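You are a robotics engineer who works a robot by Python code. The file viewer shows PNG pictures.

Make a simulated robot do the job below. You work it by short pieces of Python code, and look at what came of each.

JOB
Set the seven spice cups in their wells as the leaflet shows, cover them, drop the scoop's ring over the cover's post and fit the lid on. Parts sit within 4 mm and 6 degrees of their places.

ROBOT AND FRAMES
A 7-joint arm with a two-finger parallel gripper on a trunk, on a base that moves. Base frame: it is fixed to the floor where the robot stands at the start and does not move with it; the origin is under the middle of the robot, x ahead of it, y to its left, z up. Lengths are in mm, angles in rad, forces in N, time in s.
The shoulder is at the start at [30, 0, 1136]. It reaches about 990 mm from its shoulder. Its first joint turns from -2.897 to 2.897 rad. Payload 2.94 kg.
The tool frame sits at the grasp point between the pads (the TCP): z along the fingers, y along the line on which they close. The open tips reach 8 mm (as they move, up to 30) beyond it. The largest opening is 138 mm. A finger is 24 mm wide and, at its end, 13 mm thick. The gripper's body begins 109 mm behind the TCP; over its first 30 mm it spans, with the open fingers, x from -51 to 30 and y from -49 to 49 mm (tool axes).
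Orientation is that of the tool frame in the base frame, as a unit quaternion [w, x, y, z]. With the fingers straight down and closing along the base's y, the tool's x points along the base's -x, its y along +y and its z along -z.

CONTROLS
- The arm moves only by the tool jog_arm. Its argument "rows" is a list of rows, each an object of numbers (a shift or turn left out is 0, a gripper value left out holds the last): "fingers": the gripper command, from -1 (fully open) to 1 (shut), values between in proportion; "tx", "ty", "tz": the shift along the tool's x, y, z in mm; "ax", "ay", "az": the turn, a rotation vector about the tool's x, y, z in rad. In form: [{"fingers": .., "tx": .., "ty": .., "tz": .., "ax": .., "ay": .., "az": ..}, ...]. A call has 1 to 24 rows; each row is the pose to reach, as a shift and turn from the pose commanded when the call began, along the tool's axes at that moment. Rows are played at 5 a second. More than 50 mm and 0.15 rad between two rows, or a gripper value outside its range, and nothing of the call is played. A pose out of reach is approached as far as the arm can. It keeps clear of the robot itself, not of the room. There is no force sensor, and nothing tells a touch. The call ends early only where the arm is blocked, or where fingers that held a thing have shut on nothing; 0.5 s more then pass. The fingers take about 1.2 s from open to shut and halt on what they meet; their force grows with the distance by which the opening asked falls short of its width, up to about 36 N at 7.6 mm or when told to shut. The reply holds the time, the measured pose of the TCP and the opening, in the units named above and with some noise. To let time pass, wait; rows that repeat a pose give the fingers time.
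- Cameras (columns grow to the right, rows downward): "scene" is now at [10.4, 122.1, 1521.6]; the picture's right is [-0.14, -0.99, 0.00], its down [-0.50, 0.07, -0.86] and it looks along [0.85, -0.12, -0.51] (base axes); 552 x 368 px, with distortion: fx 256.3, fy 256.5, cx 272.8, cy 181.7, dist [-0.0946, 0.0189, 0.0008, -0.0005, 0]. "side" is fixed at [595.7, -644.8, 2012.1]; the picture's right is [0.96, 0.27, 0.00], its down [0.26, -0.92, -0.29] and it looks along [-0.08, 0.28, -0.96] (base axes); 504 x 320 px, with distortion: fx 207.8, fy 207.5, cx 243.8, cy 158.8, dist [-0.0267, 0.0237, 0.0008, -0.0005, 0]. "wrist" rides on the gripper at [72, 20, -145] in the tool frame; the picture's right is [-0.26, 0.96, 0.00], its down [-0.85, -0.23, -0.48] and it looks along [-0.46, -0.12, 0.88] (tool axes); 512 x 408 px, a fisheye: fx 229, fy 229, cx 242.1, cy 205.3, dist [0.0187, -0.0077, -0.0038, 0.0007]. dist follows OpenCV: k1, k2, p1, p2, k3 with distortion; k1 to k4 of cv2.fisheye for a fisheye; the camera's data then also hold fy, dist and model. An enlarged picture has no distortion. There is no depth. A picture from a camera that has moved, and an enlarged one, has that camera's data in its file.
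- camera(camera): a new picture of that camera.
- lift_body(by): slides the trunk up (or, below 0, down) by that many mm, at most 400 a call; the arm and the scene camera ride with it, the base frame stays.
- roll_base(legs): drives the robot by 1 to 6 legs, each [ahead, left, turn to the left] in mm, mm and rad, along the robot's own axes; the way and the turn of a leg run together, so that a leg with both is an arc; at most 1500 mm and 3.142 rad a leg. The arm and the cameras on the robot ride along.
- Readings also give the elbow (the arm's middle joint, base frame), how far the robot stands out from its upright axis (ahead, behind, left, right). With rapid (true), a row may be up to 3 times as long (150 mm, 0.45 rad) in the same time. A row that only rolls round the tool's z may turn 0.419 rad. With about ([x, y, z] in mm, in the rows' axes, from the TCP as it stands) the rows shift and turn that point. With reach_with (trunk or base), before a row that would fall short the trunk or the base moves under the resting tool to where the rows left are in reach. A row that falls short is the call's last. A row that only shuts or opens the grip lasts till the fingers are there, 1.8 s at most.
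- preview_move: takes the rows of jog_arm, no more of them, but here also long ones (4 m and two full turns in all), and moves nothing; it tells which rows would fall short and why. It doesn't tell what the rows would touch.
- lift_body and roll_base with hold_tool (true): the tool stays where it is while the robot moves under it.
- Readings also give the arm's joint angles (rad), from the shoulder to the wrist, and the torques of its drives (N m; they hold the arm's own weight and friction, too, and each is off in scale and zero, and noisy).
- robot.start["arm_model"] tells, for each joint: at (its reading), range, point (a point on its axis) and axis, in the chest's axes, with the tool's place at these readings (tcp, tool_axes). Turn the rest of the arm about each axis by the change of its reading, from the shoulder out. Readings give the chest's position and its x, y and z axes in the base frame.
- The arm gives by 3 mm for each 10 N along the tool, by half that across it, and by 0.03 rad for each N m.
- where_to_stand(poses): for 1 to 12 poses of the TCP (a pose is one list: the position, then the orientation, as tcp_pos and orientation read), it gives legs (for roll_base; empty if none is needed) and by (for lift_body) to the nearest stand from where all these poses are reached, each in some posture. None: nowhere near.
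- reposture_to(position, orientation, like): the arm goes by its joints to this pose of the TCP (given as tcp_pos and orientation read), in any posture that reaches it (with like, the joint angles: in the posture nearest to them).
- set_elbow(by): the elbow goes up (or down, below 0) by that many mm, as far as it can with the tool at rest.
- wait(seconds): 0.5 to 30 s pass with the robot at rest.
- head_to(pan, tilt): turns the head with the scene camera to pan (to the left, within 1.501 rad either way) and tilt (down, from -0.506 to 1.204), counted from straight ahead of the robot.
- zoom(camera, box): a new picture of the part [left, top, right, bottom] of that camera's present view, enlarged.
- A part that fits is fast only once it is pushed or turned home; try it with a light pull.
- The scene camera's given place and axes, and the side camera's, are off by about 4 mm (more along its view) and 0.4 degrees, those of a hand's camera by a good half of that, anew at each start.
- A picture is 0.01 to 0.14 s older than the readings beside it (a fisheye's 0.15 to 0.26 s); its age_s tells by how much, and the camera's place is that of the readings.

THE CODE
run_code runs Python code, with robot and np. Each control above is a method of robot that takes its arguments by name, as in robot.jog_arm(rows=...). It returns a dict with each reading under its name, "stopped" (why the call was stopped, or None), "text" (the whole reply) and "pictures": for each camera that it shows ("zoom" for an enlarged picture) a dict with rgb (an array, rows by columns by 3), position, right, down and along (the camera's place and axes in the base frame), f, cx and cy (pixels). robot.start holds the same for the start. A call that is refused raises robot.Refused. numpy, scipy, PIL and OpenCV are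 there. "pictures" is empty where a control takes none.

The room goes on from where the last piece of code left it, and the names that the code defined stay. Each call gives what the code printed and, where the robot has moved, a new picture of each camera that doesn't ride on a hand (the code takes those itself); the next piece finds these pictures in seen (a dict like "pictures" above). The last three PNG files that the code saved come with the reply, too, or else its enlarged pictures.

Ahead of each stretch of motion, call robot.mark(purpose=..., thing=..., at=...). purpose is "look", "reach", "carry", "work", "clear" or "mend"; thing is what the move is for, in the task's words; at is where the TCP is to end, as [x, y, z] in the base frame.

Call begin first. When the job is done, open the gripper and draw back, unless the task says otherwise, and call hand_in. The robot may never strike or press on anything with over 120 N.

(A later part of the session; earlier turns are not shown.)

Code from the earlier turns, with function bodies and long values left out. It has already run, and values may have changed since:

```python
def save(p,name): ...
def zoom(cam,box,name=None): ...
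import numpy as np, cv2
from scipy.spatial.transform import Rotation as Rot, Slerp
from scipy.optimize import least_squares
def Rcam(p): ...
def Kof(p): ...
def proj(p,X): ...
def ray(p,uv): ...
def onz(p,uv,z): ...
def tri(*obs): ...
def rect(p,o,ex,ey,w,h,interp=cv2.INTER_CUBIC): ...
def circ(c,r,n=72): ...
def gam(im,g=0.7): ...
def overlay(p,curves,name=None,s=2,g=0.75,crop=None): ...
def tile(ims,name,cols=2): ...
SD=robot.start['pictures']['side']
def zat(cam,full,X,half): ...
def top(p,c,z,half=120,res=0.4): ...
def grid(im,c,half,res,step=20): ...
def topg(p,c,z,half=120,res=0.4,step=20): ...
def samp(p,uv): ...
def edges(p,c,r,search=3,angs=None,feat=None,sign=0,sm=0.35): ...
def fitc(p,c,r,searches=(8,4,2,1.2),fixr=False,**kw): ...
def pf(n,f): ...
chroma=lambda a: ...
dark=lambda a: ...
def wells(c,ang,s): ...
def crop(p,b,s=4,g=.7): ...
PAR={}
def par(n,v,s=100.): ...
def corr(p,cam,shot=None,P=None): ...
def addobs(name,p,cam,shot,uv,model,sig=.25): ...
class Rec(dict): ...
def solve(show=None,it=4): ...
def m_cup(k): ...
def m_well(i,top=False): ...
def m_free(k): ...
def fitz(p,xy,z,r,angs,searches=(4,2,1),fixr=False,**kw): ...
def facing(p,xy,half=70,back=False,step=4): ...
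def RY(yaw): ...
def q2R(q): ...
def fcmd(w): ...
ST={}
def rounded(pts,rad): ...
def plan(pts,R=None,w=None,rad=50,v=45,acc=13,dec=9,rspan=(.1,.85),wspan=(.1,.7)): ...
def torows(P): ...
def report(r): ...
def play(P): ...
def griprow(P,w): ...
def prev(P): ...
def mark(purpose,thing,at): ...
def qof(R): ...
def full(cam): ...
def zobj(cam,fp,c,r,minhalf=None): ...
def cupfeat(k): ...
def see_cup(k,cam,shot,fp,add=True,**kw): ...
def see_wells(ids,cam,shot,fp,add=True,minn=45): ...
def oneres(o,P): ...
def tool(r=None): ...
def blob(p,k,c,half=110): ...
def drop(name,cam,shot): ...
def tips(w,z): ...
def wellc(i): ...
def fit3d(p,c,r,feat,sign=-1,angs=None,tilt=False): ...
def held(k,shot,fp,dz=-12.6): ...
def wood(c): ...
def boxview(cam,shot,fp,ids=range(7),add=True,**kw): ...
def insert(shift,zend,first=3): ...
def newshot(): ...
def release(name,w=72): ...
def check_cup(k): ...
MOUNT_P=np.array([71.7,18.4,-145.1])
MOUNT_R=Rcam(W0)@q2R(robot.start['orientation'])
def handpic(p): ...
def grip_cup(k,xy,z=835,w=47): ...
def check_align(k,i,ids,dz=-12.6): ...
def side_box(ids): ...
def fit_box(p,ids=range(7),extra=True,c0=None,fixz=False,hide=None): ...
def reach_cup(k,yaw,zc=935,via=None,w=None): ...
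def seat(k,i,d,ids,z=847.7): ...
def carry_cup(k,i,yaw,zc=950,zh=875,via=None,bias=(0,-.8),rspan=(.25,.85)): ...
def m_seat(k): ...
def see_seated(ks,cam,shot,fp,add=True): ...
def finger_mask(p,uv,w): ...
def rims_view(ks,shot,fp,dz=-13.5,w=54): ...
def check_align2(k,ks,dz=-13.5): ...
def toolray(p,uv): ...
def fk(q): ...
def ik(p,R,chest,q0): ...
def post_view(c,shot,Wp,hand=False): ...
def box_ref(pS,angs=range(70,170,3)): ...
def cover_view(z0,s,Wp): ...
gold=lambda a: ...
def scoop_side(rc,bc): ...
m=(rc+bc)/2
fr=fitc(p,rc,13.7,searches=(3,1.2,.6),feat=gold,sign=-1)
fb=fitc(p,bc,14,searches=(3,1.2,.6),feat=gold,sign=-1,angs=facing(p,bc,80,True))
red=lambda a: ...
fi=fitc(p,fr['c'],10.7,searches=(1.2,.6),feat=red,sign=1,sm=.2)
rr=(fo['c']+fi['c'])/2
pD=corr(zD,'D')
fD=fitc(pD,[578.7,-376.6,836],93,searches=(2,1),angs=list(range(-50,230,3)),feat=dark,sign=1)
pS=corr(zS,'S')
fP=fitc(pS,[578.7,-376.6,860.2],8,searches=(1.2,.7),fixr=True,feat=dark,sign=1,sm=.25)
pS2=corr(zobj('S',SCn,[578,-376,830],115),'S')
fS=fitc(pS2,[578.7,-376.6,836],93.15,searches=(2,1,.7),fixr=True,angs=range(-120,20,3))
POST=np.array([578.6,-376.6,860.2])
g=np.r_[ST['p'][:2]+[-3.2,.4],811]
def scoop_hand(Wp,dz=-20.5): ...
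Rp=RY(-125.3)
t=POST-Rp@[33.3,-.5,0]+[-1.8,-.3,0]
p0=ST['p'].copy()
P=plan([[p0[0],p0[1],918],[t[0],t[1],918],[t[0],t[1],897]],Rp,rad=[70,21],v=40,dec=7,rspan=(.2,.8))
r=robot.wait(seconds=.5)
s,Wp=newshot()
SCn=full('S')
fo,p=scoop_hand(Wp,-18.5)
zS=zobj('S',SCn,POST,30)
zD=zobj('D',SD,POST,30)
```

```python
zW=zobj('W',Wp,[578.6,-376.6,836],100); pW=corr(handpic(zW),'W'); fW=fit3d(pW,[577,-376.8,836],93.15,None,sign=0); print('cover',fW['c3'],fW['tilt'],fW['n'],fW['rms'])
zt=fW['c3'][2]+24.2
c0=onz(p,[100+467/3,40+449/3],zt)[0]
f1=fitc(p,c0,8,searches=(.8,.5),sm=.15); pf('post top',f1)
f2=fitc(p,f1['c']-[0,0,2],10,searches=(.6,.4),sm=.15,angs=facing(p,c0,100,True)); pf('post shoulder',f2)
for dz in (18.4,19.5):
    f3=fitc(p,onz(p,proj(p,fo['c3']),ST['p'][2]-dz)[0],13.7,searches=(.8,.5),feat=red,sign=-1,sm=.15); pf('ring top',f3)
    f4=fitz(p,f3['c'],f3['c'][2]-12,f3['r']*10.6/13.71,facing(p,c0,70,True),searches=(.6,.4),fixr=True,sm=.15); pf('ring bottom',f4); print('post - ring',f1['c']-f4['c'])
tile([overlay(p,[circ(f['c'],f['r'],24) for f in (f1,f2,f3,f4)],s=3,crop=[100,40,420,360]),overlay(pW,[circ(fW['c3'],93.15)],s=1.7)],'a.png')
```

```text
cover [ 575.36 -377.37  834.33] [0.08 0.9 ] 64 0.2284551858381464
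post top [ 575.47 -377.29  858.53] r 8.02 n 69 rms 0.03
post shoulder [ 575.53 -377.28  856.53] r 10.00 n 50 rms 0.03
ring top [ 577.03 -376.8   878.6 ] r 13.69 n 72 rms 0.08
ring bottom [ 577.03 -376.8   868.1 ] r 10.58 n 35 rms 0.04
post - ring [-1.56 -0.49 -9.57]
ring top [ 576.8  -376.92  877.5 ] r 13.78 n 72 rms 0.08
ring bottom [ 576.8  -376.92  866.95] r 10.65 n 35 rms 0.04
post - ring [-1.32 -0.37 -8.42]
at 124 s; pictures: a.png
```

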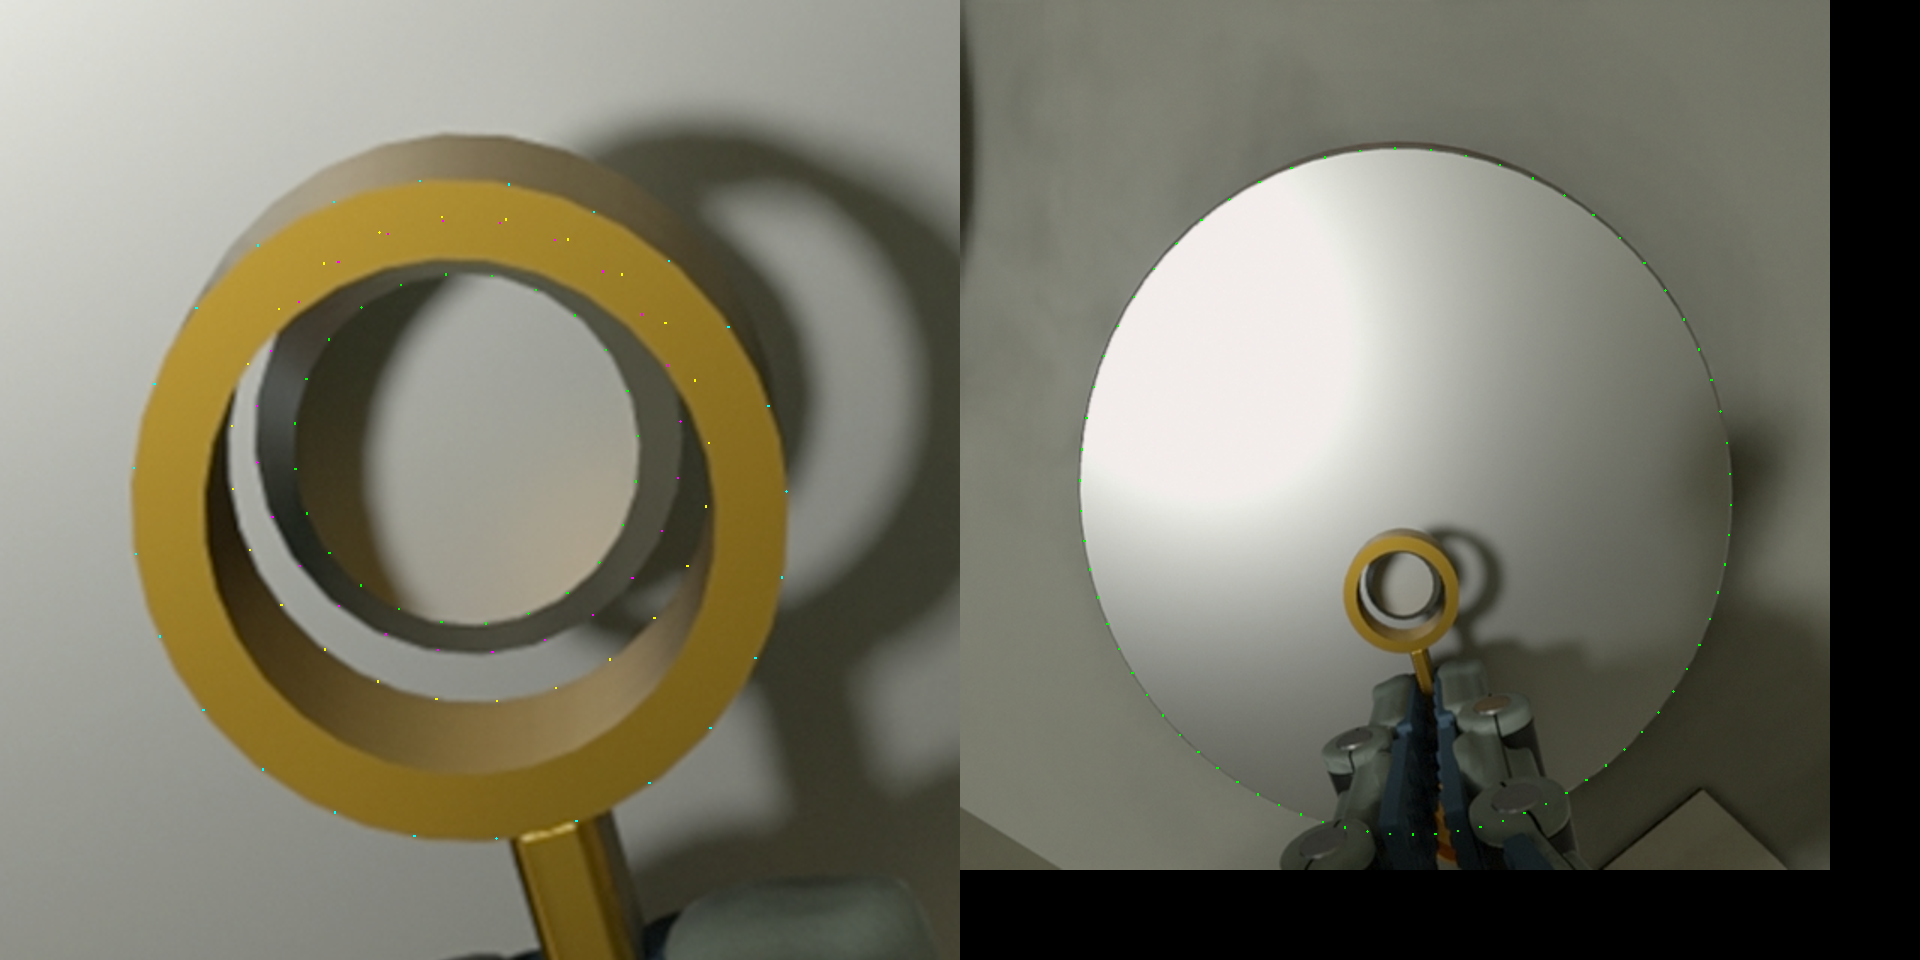

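```python
p0=ST['p'].copy(); q=p0+[-1.4,-.3,0]; tq0=np.array(ST['last']['joint torques'])
r=play([(q-[0,0,h],ST['R'],None) for h in (1,3,6,10,15,20,25,28,29.5)]); print('torque change',np.array(r['joint torques'])-tq0)
s,Wp=newshot(); fo,p=scoop_hand(Wp,-18.5)
zW=zobj('W',Wp,[578.6,-376.6,836],100); pW=corr(handpic(zW),'W'); fW=fit3d(pW,[575.5,-377.3,835],93.15,None,sign=0); print('cover',fW['c3'],'below TCP',ST['p'][2]-fW['c3'][2],fW['n'],fW['rms'])
tile([crop(p,[100,40,420,360],3,.7),crop(zobj('D',SD,POST,110),[130,30,380,290],3)],'a.png')
```

```text
t 125.7 tcp [558.7, -404.1, 868.8] err [2.13 0.57 1.3 ] mrad [-1.78 -0.92  1.22] w 4.0 q [-0.304, 0.524, -0.689, 2.335, 0.724, 0.496, 1.199] stopped None
torque change [-0.05 -0.04 -0.12  0.62 -0.09  0.1  -0.02]
ring in [ 574.85 -377.72  849.  ] r 11.55 n 64 rms 0.25
ring in tool [33.47 -0.41 18.59] tilt [-0.27  0.18] 72
cover [ 575.01 -376.67  833.45] below TCP 34.0493695963587 61 0.18007435760882176
at 126 s; pictures: scene, side, a.png
```

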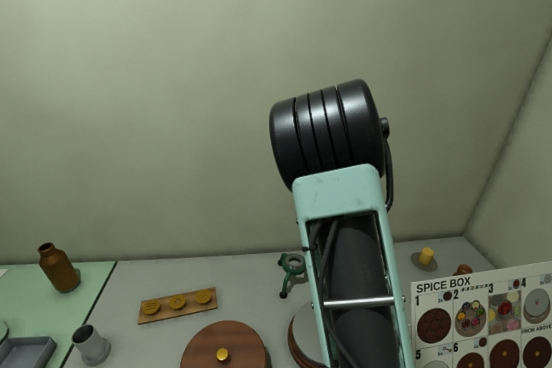

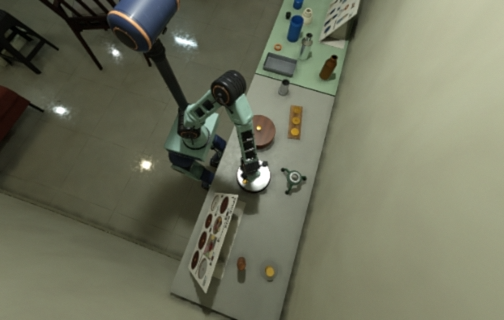

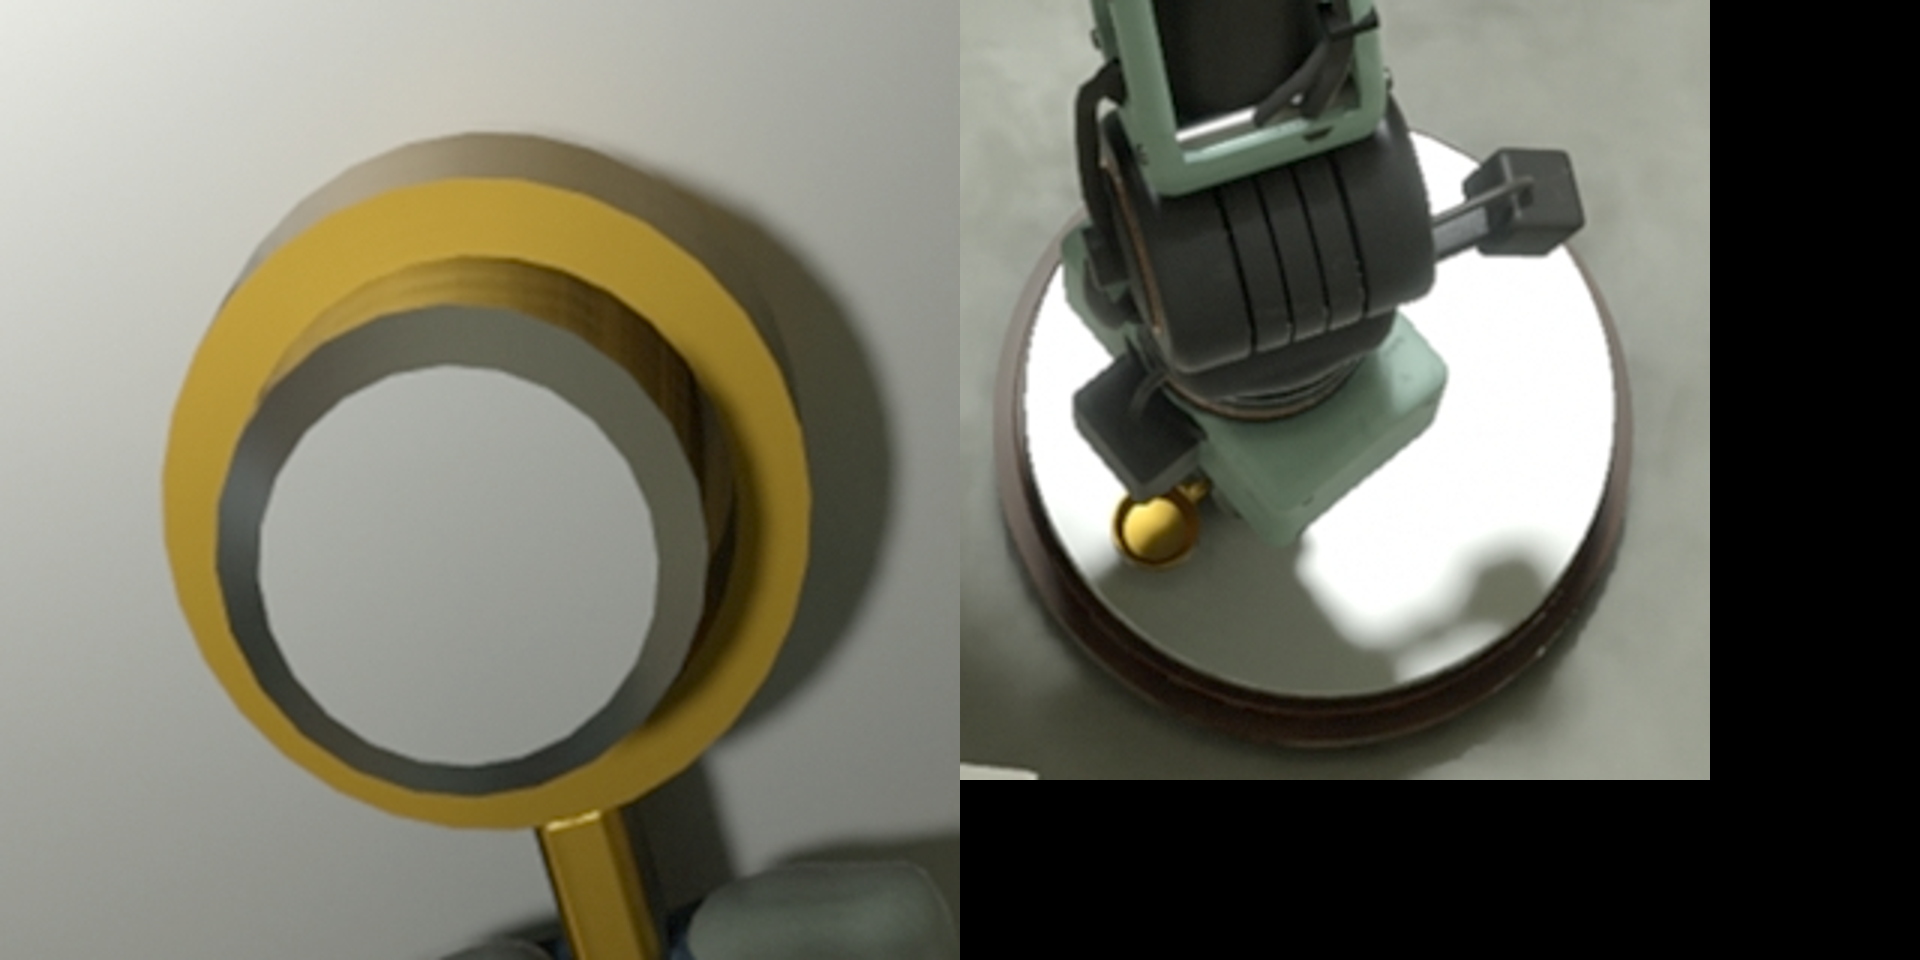

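```python
zD=zobj('D',SD,PAR['lid'][:3],110); f=fitc(corr(zD,'D'),PAR['lid'][:3],101,searches=(2,1)); pf('lid D',f)
q=ST['p']-[0,0,2.5]
play([(q,ST['R'],None)]); release('scoop',20)
x,y=PAR['lid'][:2]+[-1.5,-.8]; p0=ST['p'].copy()
P=plan([[p0[0],p0[1],935],[x,y,935],[x,y,916]],RY(-65),w=54,rad=[45,19],rspan=(.2,.95),wspan=(.3,1)); prev(P)
mark('reach','lid',[x,y,885]); r=play(P)
s,Wp=newshot(); save(Wp,'w.png'); SCn=full('S')
zW=zobj('W',Wp,PAR['lid'][:3],108); pW=corr(handpic(zW),'W'); fW=fit3d(pW,PAR['lid'][:3],101,None,sign=0,angs=facing(pW,PAR['lid'],150,True)); print('lid',fW['c3'],'rel hand',fW['c3']-ST['p'],fW['tilt'],fW['n'],fW['rms'])
zK=zobj('W',Wp,np.r_[PAR['lid'][:2],870],25); pK=corr(handpic(zK),'W')
tile([overlay(pW,[circ(fW['c3'],101)],s=1.5),crop(zK,[0,0,512,512],1,.6),crop(zobj('D',SD,POST,110),[130,30,380,290],3),crop(zobj('S',SCn,[578,-376,830],115),[60,0,500,372],2,.6)],'a.png')
```

```text
lid D [ 534.93 -100.45  849.55] r 101.70 n 43 rms 0.24
t 126.0 tcp [558.7, -404.1, 868.7] err [2.13 0.57 3.7 ] mrad [-1.78 -0.92  1.22] w 4.0 q [-0.305, 0.529, -0.689, 2.334, 0.724, 0.497, 1.203] stopped None
t 126.6 tcp [558.8, -405.3, 866.1] err [ 2.23 -0.63  1.1 ] mrad [-1.78 -0.92  1.22] w 19.6 q [-0.302, 0.531, -0.684, 2.334, 0.73, 0.492, 1.199] stopped None
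16 rows: every row is in reach
t 130.1 tcp [535.1, -101.6, 917.3] err [1.35 0.74 1.3 ] mrad [-2.15 -3.37  1.16] w 53.9 q [-1.089, 0.363, -0.564, 2.271, 0.347, 0.585, 1.389] stopped None
lid [532.59 -99.36 850.67] rel hand [ -1.16   2.98 -65.33] [ 0.19 -0.45] 67 0.16601031107991254
at 130 s; pictures: scene, side, w.png, a.png
```

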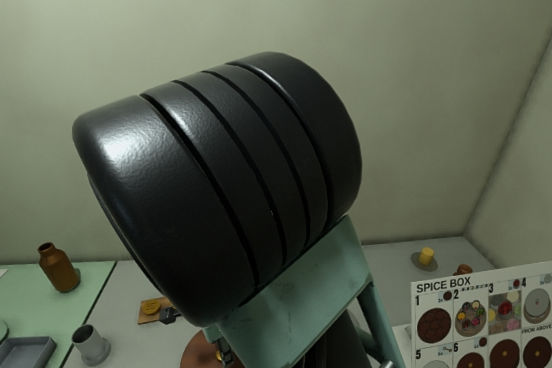

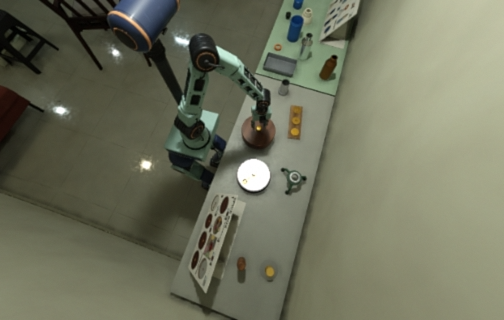

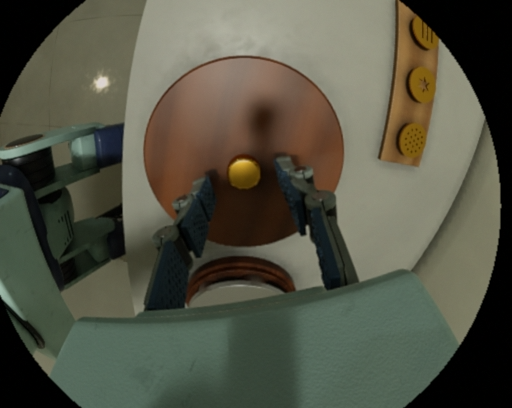

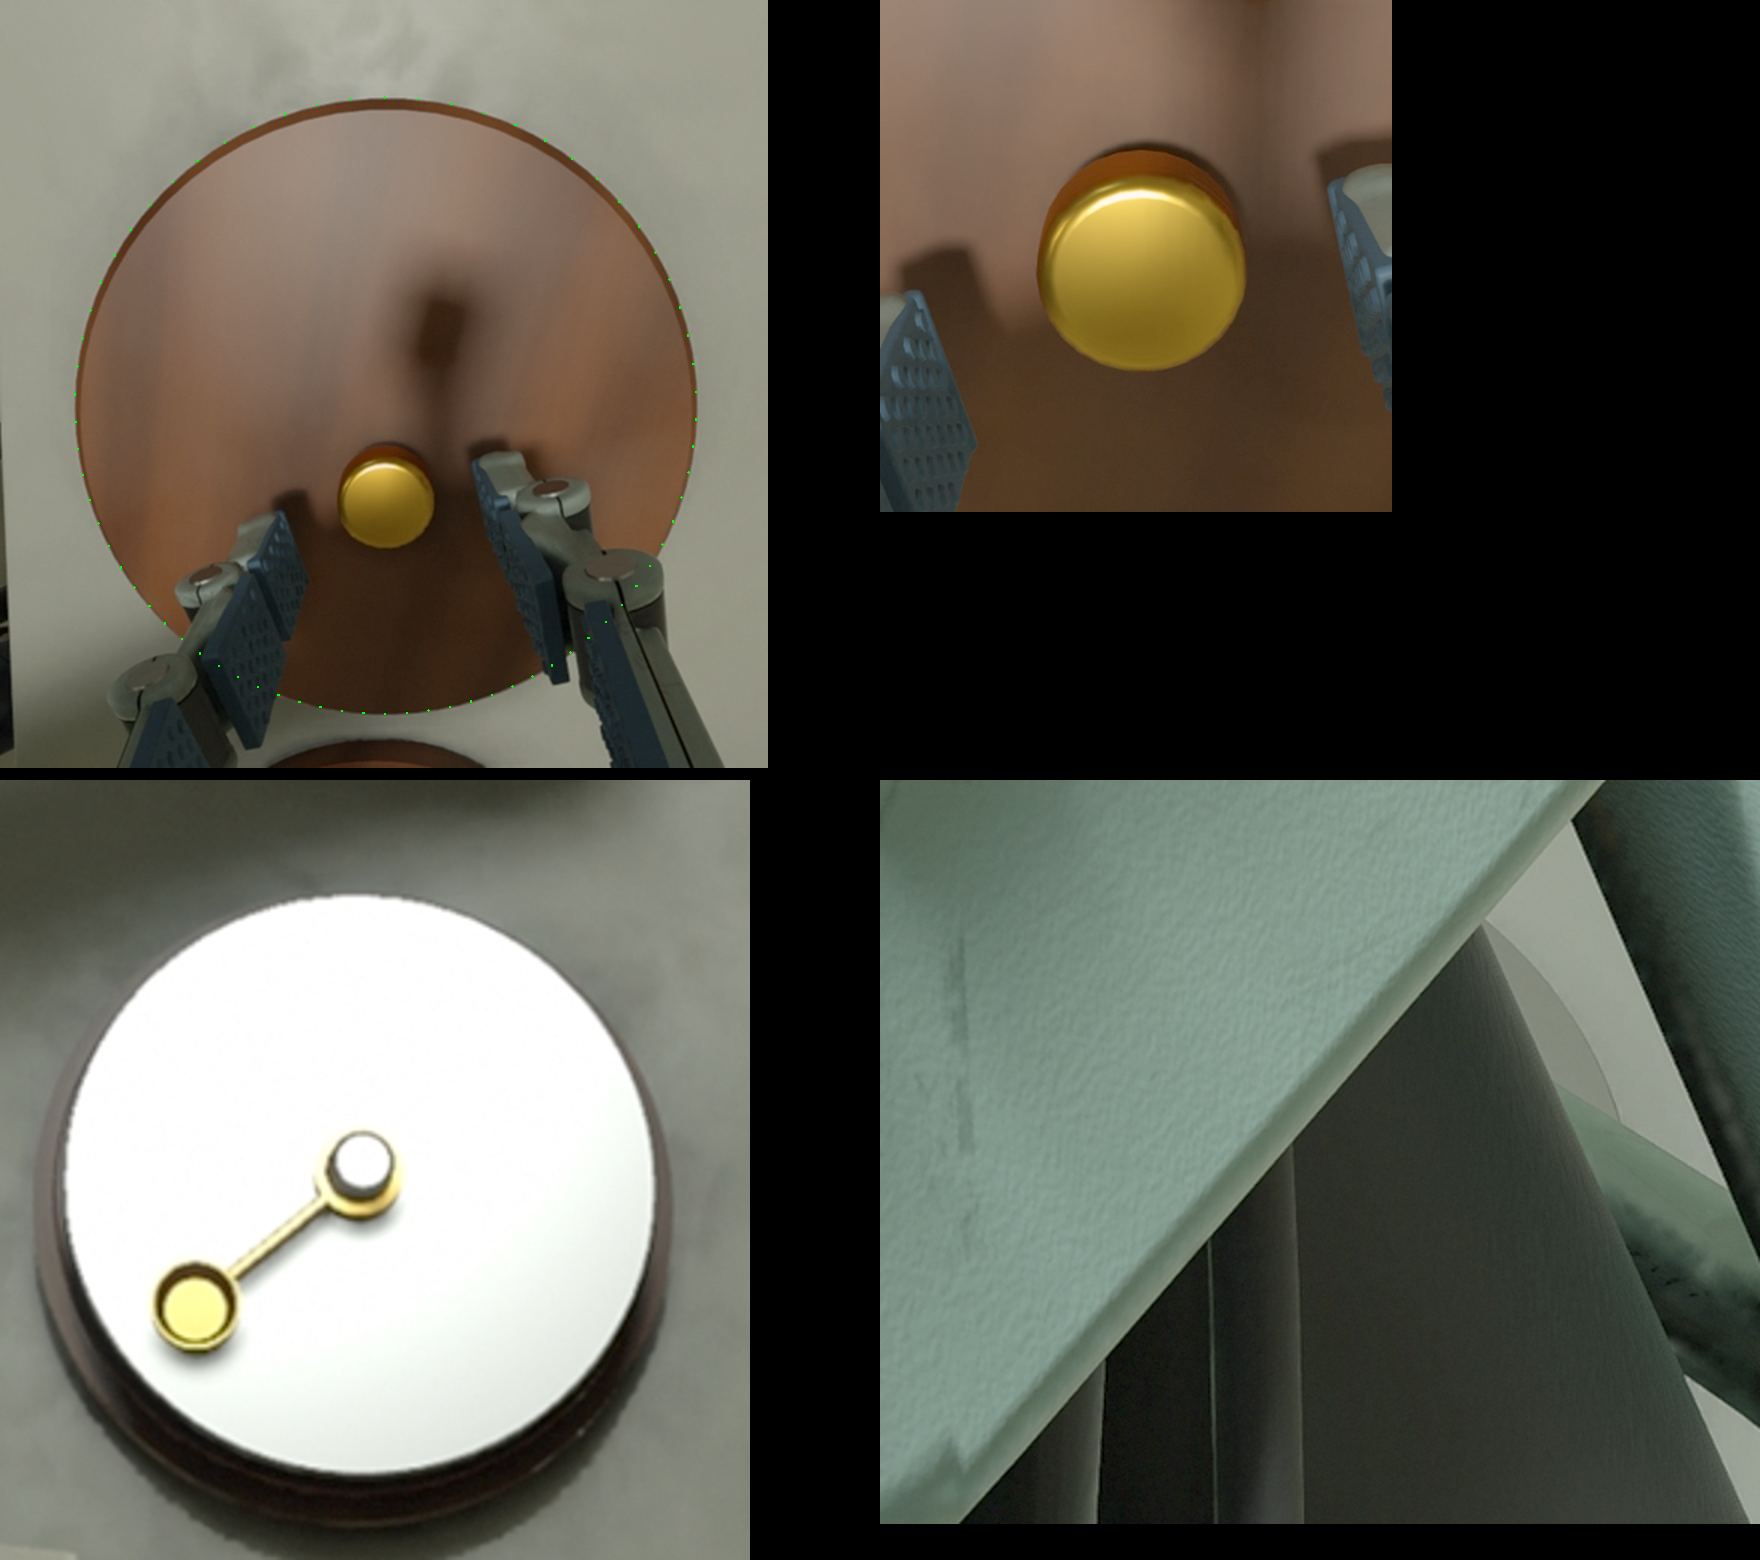

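```python
pD=corr(zobj('D',SD,[578,-376,836],110),'D')
fD=fitc(pD,[578.6,-376.6,836],93,searches=(2,1),angs=list(range(-50,230,3)),feat=dark,sign=1); pf('cover D',fD)
fb=fitc(pD,np.r_[fD['c'][:2]+65.8*np.array([np.cos(np.radians(-125.3)),np.sin(np.radians(-125.3))]),848],12.8,searches=(1.5,1),fixr=True,feat=dark,sign=-1,angs=range(0,180,4)); pf('bowl',fb)
v=fb['c']-fD['c']; print('scoop dir',np.degrees(np.arctan2(v[1],v[0])),'len',np.hypot(*v[:2]))
assert np.linalg.norm(fD['c'][:2]-PAR['box'][:2])<2.5
fW=fit3d(pW,[533,-101.5,844.5],103.9,None,sign=0,angs=facing(pW,PAR['lid'],110)); rel=fW['c3']-ST['p']; print('lid rel hand',rel,fW['n'],fW['rms'])
g=np.r_[ST['p'][:2]+rel[:2],883.5]; mark('reach','lid',g); r=play(griprow(plan([g]),18)); tq_table=np.array(r['joint torques'])
assert 25<r['gripper_width']<32
x,y=PAR['box'][:2]+[-1.5,-1.8]; p0=ST['p'].copy()
P=plan([[p0[0],p0[1],990],[x,y,990],[x,y,953]],rad=[60,34],v=36,acc=9,dec=7); prev(P)
mark('carry','lid',[x,y,904]); r=play(P); print(r['joint torques'])
s,Wp=newshot(); SCn=full('S')
zW=zobj('W',Wp,[x,y,915],112); zS=zobj('S',SCn,[x,y,860],135); zD=zobj('D',SD,[x,y,860],120)
tile([crop(zW,[0,0,512,512],1,.6),crop(zS,[60,0,500,372],2,.6),crop(zD,[100,10,400,310],3,.6)],'a.png',2)
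```

```text
cover D [ 578.27 -377.33  836.  ] r 93.01 n 94 rms 0.16
bowl [ 539.53 -432.12  848.  ] r 12.80 n 45 rms 0.23
scoop dir -125.26823585712418 len 67.10199790117267
lid rel hand [ -0.73   0.87 -71.13] 55 0.02855130563418649
t 132.0 tcp [534.5, -102.4, 882.6] err [ 1.47 -0.94 -0.9 ] mrad [-0.46 -4.45  1.16] w 29.5 q [-1.021, 0.445, -0.489, 2.285, 0.435, 0.496, 1.312] stopped None
16 rows: every row is in reach
t 135.7 tcp [578.1, -375.5, 952.9] err [ 2.08  2.64 -0.1 ] mrad [-3.84 -2.3   2.85] w 29.5 q [-0.541, 0.314, -0.845, 2.264, 0.363, 0.696, 0.562] stopped None
[0.3, -9.84, -1.61, -5.92, 0.09, -0.06, -0.06]
at 136 s; pictures: scene, side, a.png
```

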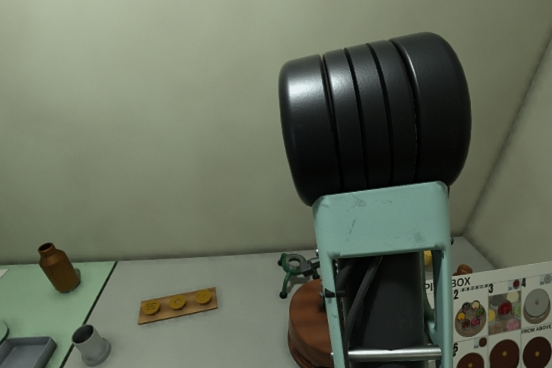

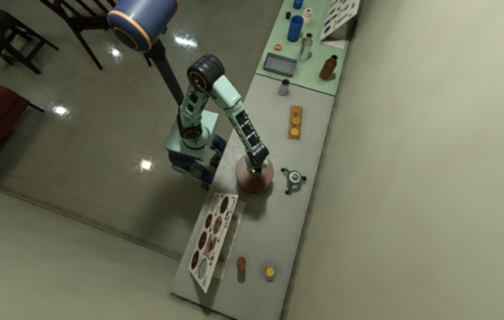

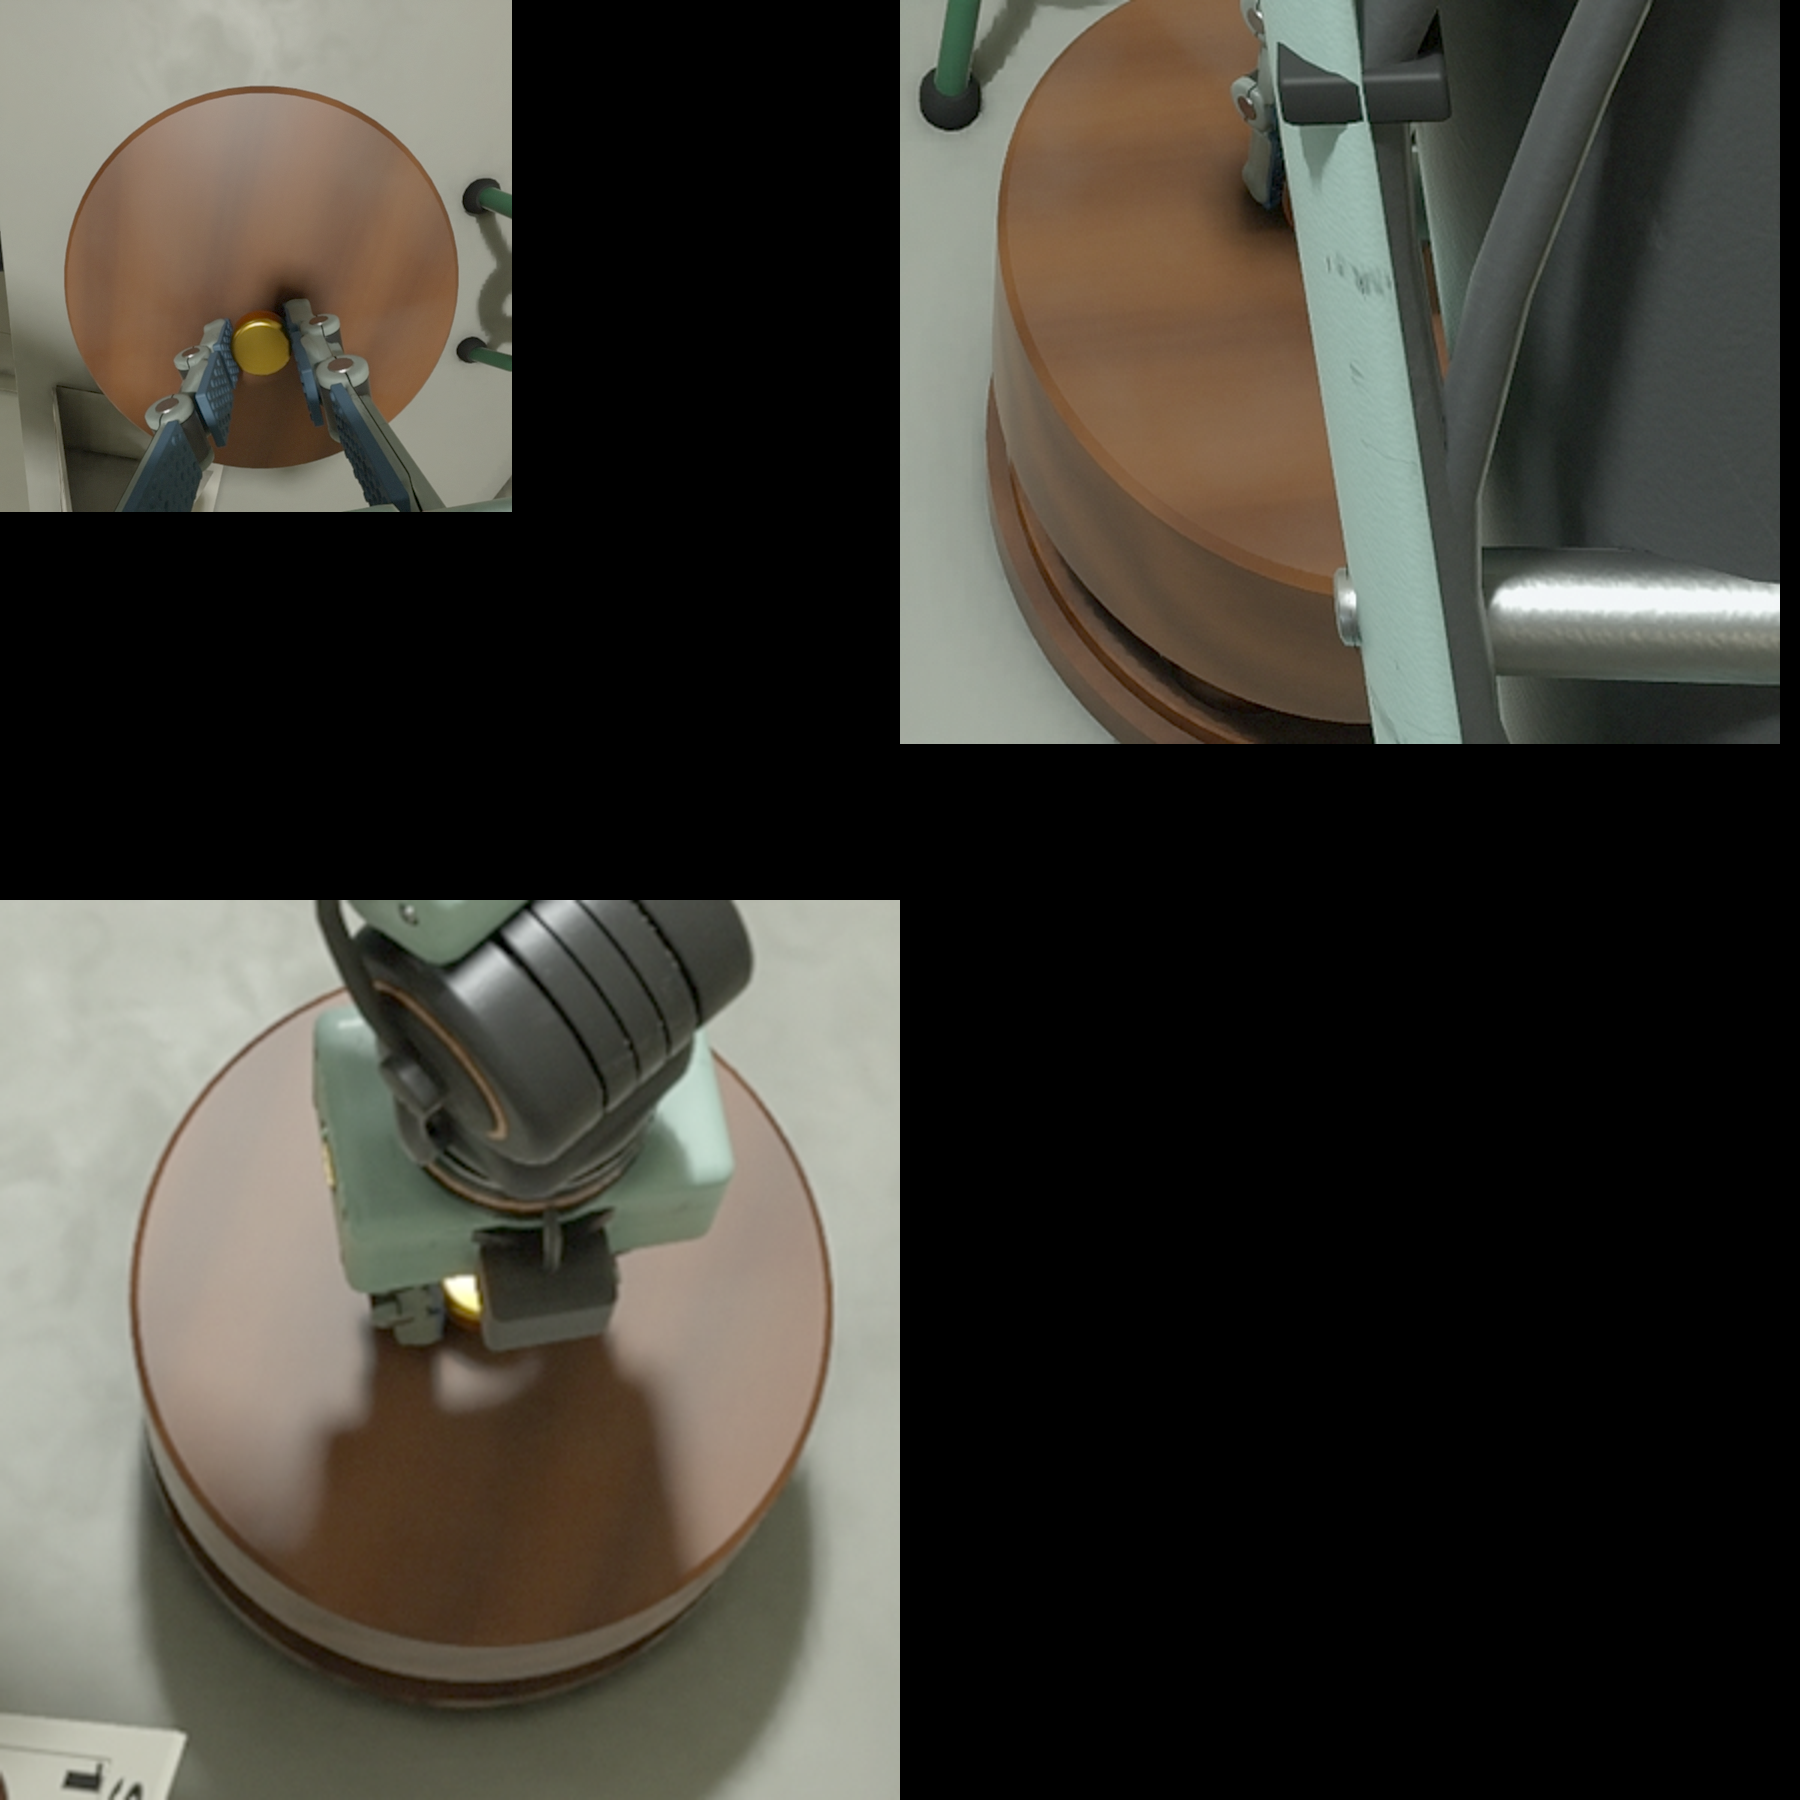

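```python
LH=67.9; LR=103.9
def lid_view(ztop,Wp=None,c0=None,Sang=(range(10,188,3),range(125,188,3)),Dang=None):
    SCn=full('S'); x,y=PAR['box'][:2]
    pS=corr(zobj('S',SCn,[x,y,ztop-35],140),'S'); pD=corr(zobj('D',SD,[x,y,ztop-30],120),'D')
    pB=corr(zobj('S',SCn,[x,y,815],115),'S'); d=box_ref(pB,range(112,172,2)); 
    if np.linalg.norm(d)<.9: pS=dict(pS,position=pS['position']-np.r_[d,0])
    M=[(pS,0,list(Sang[0]),1),(pS,-LH,list(Sang[1]),1),(pD,0,Dang or list(range(112,405,4)),1),(pD,-LH,list(range(215,325,4)),.7)]
    v=np.r_[(c0 if c0 is not None else [x,y]),ztop,0,0,0]
    def geo(v,h):
        n=np.array([v[3],v[4],1.]); n/=np.linalg.norm(n); return v[:3]+h*n,n
    for s_ in (2.2,1.2,.8):
        E=[(p,h,edges(p,geo(v,h)[0],LR,s_,angs=a,sm=.35)[0],w_) for p,h,a,w_ in M]
        def res(v):
            out=[]
            for p,h,uv,w_ in E:
                c,n=geo(v,h); o=p['position']; dd=ray(p,uv); X=o+dd*(((c-o)@n)/(dd@n))[:,None]; out.append(w_*(np.linalg.norm(X-c,axis=1)-LR-(v[5] if p is pD else 0)))
            return np.r_[np.concatenate(out),v[5]]
        sol=least_squares(res,v,loss='cauchy',f_scale=max(.25,s_/5),x_scale=[1,1,1,.01,.01,1]); v=sol.x
    ok=np.abs(sol.fun)<.5; cb=geo(v,-LH)[0]
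    print('lid top',v[:3],'tilt deg',np.degrees(v[3:5]),'bottom',cb,'off box',cb[:2]-PAR['box'][:2],'above ledge %.2f'%(cb[2]-PAR['box'][2]+8.37),'n %d/%d rms %.2f dr %.2f'%(ok.sum(),len(ok),np.sqrt(np.mean(sol.fun[ok]**2)),v[5]))
    if Wp is not None:
        pW=corr(handpic(zobj('W',Wp,ST['p']-[0,0,38],112)),'W'); fW=fit3d(pW,ST['p']-[0,0,38],LR,None,sign=0); print('W rel hand',fW['ct']-ST['p'],'tilt',fW['tilt'],fW['n'],'%.2f'%fW['rms'])
    cs=[circ(v[:3],LR),circ(cb,LR)]
    tile([overlay(pS,cs,s=2.4,crop=[60,0,440,372],g=.6),overlay(pD,cs,s=3,crop=[110,15,400,305],g=.6)],'a.png')
    return cb
cb=lid_view(915.5,Wp)
```

```text
box ref d=[ 0.39 -0.21] [ 577.9  -376.54  807.4 ] r 97.00 n 18 rms 0.04
  box ref d=[ 0.28 -0.27] [ 577.8  -376.6   798.48] r 103.95 n 13 rms 0.04
lid top [ 578.3  -376.33  916.3 ] tilt deg [0.45 0.67] bottom [ 577.76 -377.13  848.41] off box [ 0.25 -0.8 ] above ledge 49.93 n 170/175 rms 0.22 dr -0.24
W rel hand [ -0.69   0.05 -36.09] tilt [ 0.3  -0.11] 65 0.16
at 136 s; pictures: a.png
```

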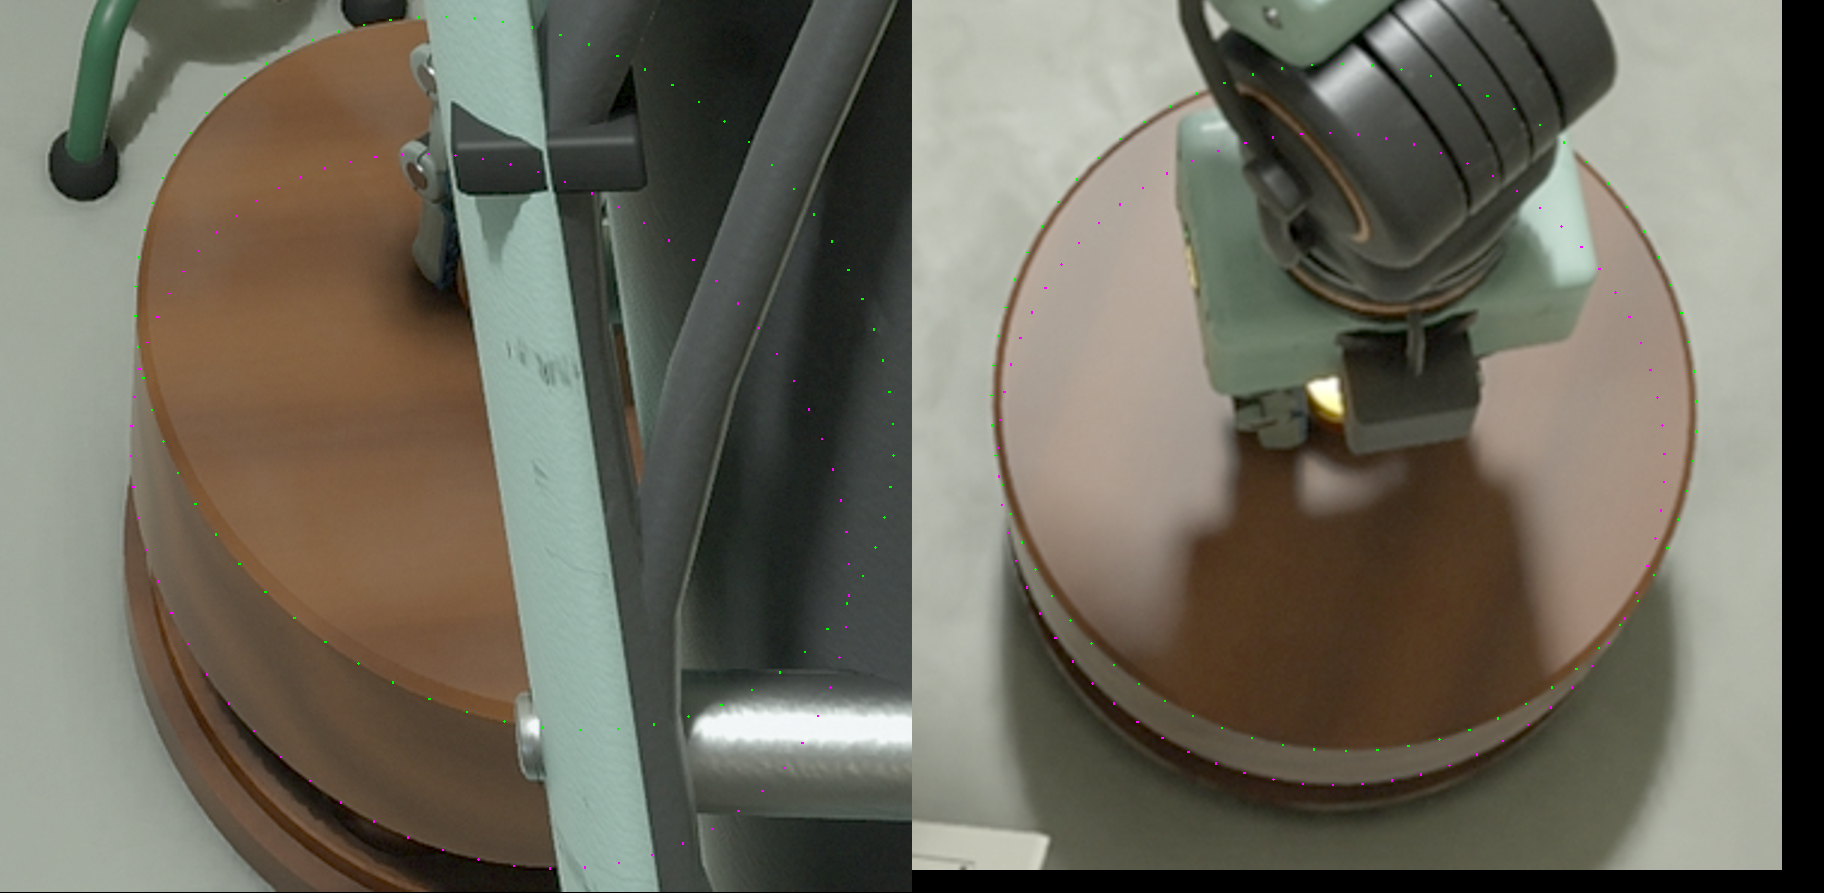

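```python
r=play(plan([ST['p']+[-.7,.3,-35]],acc=7,dec=5)); print(r['joint torques'])
s,Wp=newshot(); cb=lid_view(881.3,Wp)
```

```text
t 136.9 tcp [578.3, -377.1, 918.2] err [2.98 0.74 0.2 ] mrad [-3.37  2.15  2.85] w 29.5 q [-0.452, 0.398, -0.754, 2.286, 0.476, 0.611, 0.461] stopped None
[-0.28, -11.44, -2.2, -5.17, -0.08, 0.01, 0.07]
  box ref d=[-0.69 -1.39] [ 576.83 -377.72  807.4 ] r 97.00 n 10 rms 0.21
  box ref d=[ 0.12 -0.37] [ 577.64 -376.7   798.48] r 103.95 n 13 rms 0.09
lid top [ 577.78 -377.13  882.02] tilt deg [0.49 0.3 ] bottom [ 577.2  -377.48  814.12] off box [-0.31 -1.14] above ledge 15.64 n 145/156 rms 0.18 dr -0.37
W rel hand [ -0.71   0.09 -36.13] tilt [ 0.32 -0.18] 63 0.14
at 137 s; pictures: scene, side, a.png
```

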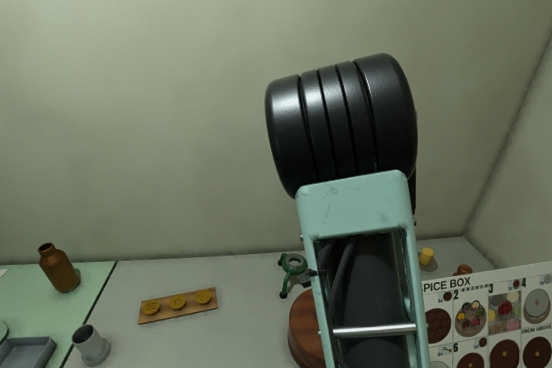

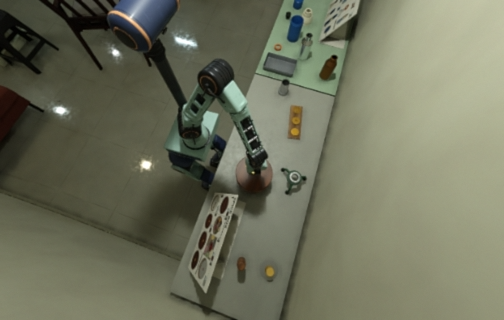

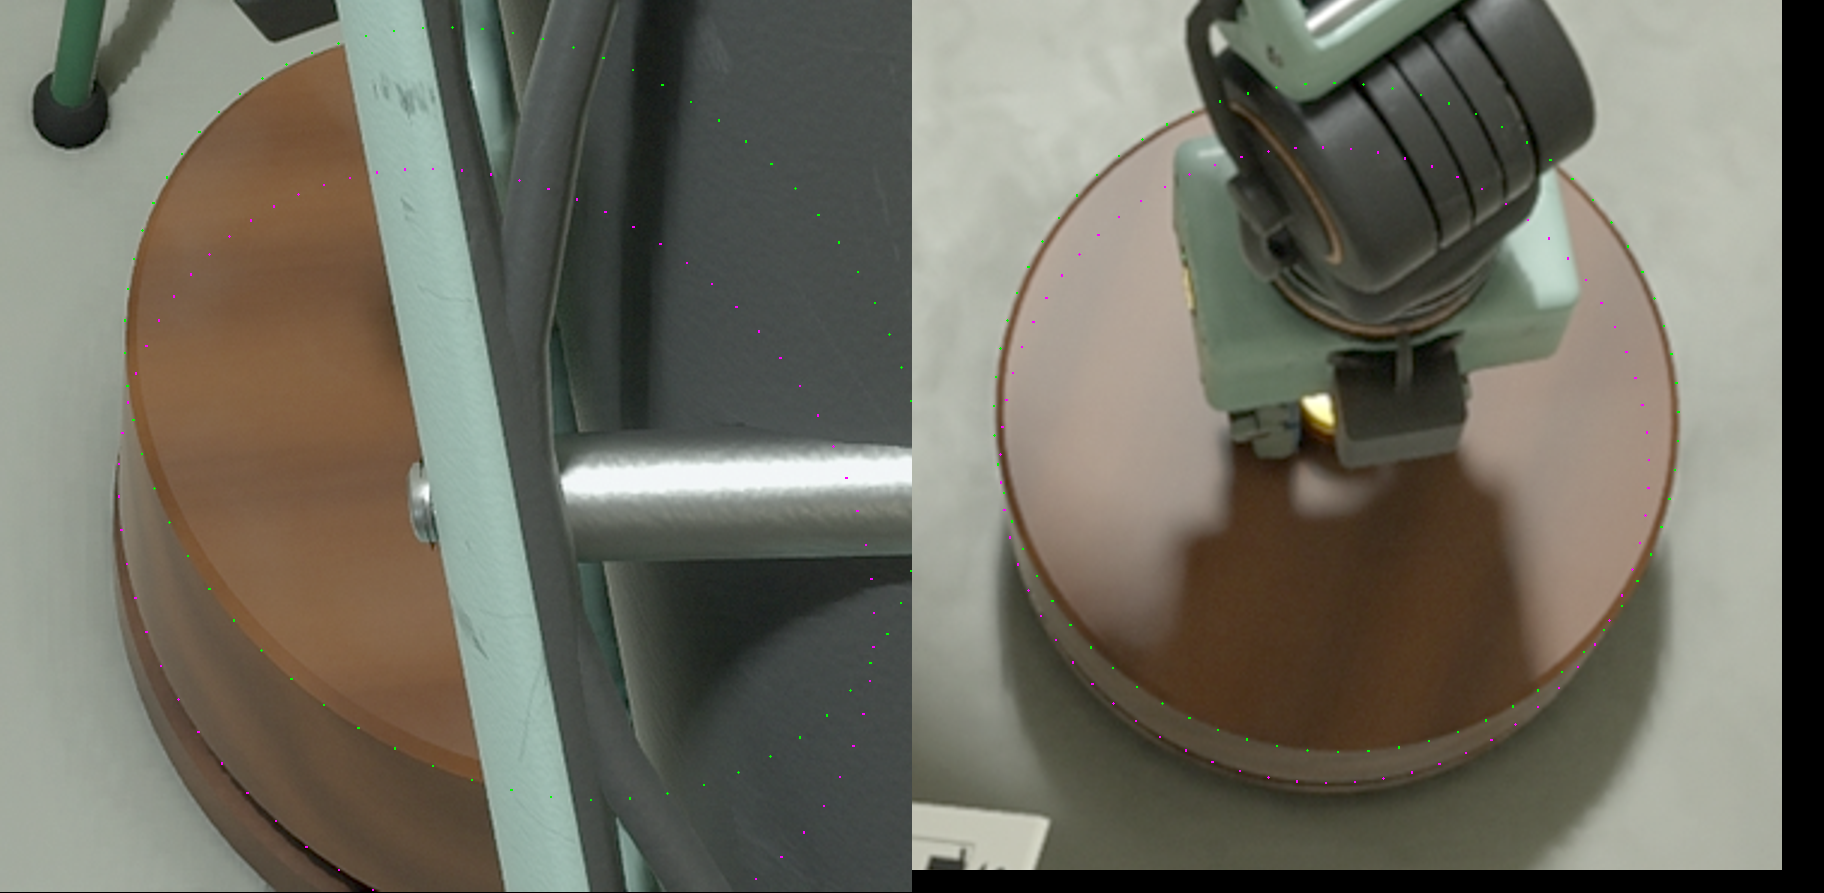

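```python
q=ST['p']+[.1,1.1,0]; tq0=np.array(ST['last']['joint torques'])
mark('work','lid',q-[0,0,18.5])
r=play([(q-[0,0,h],ST['R'],None) for h in (1,3,6,9,12,15,17,18.5)]); print('torque change',np.array(r['joint torques'])-tq0)
s,Wp=newshot(); _br=box_ref; box_ref=lambda *a,**k:np.array([.33,-.24])
cb=lid_view(866.6,Wp,Sang=(range(25,175,3),range(125,175,3)))
```

```text
t 138.7 tcp [577.7, -374.9, 902.9] err [2.28 1.84 3.4 ] mrad [-1.07 -1.69  2.85] w 29.5 q [-0.41, 0.435, -0.707, 2.293, 0.529, 0.572, 0.419] stopped None
torque change [ 0.73  3.57  1.26  1.94  0.12 -0.44 -0.13]
lid top [ 578.09 -375.6   866.68] tilt deg [ 0.24 -0.05] bottom [ 577.81 -375.54  798.78] off box [0.29 0.8 ] above ledge 0.30 n 142/147 rms 0.22 dr -0.32
W rel hand [ -0.55   0.16 -36.12] tilt [ 0.12 -0.25] 62 0.15
at 139 s; pictures: scene, side, a.png
```

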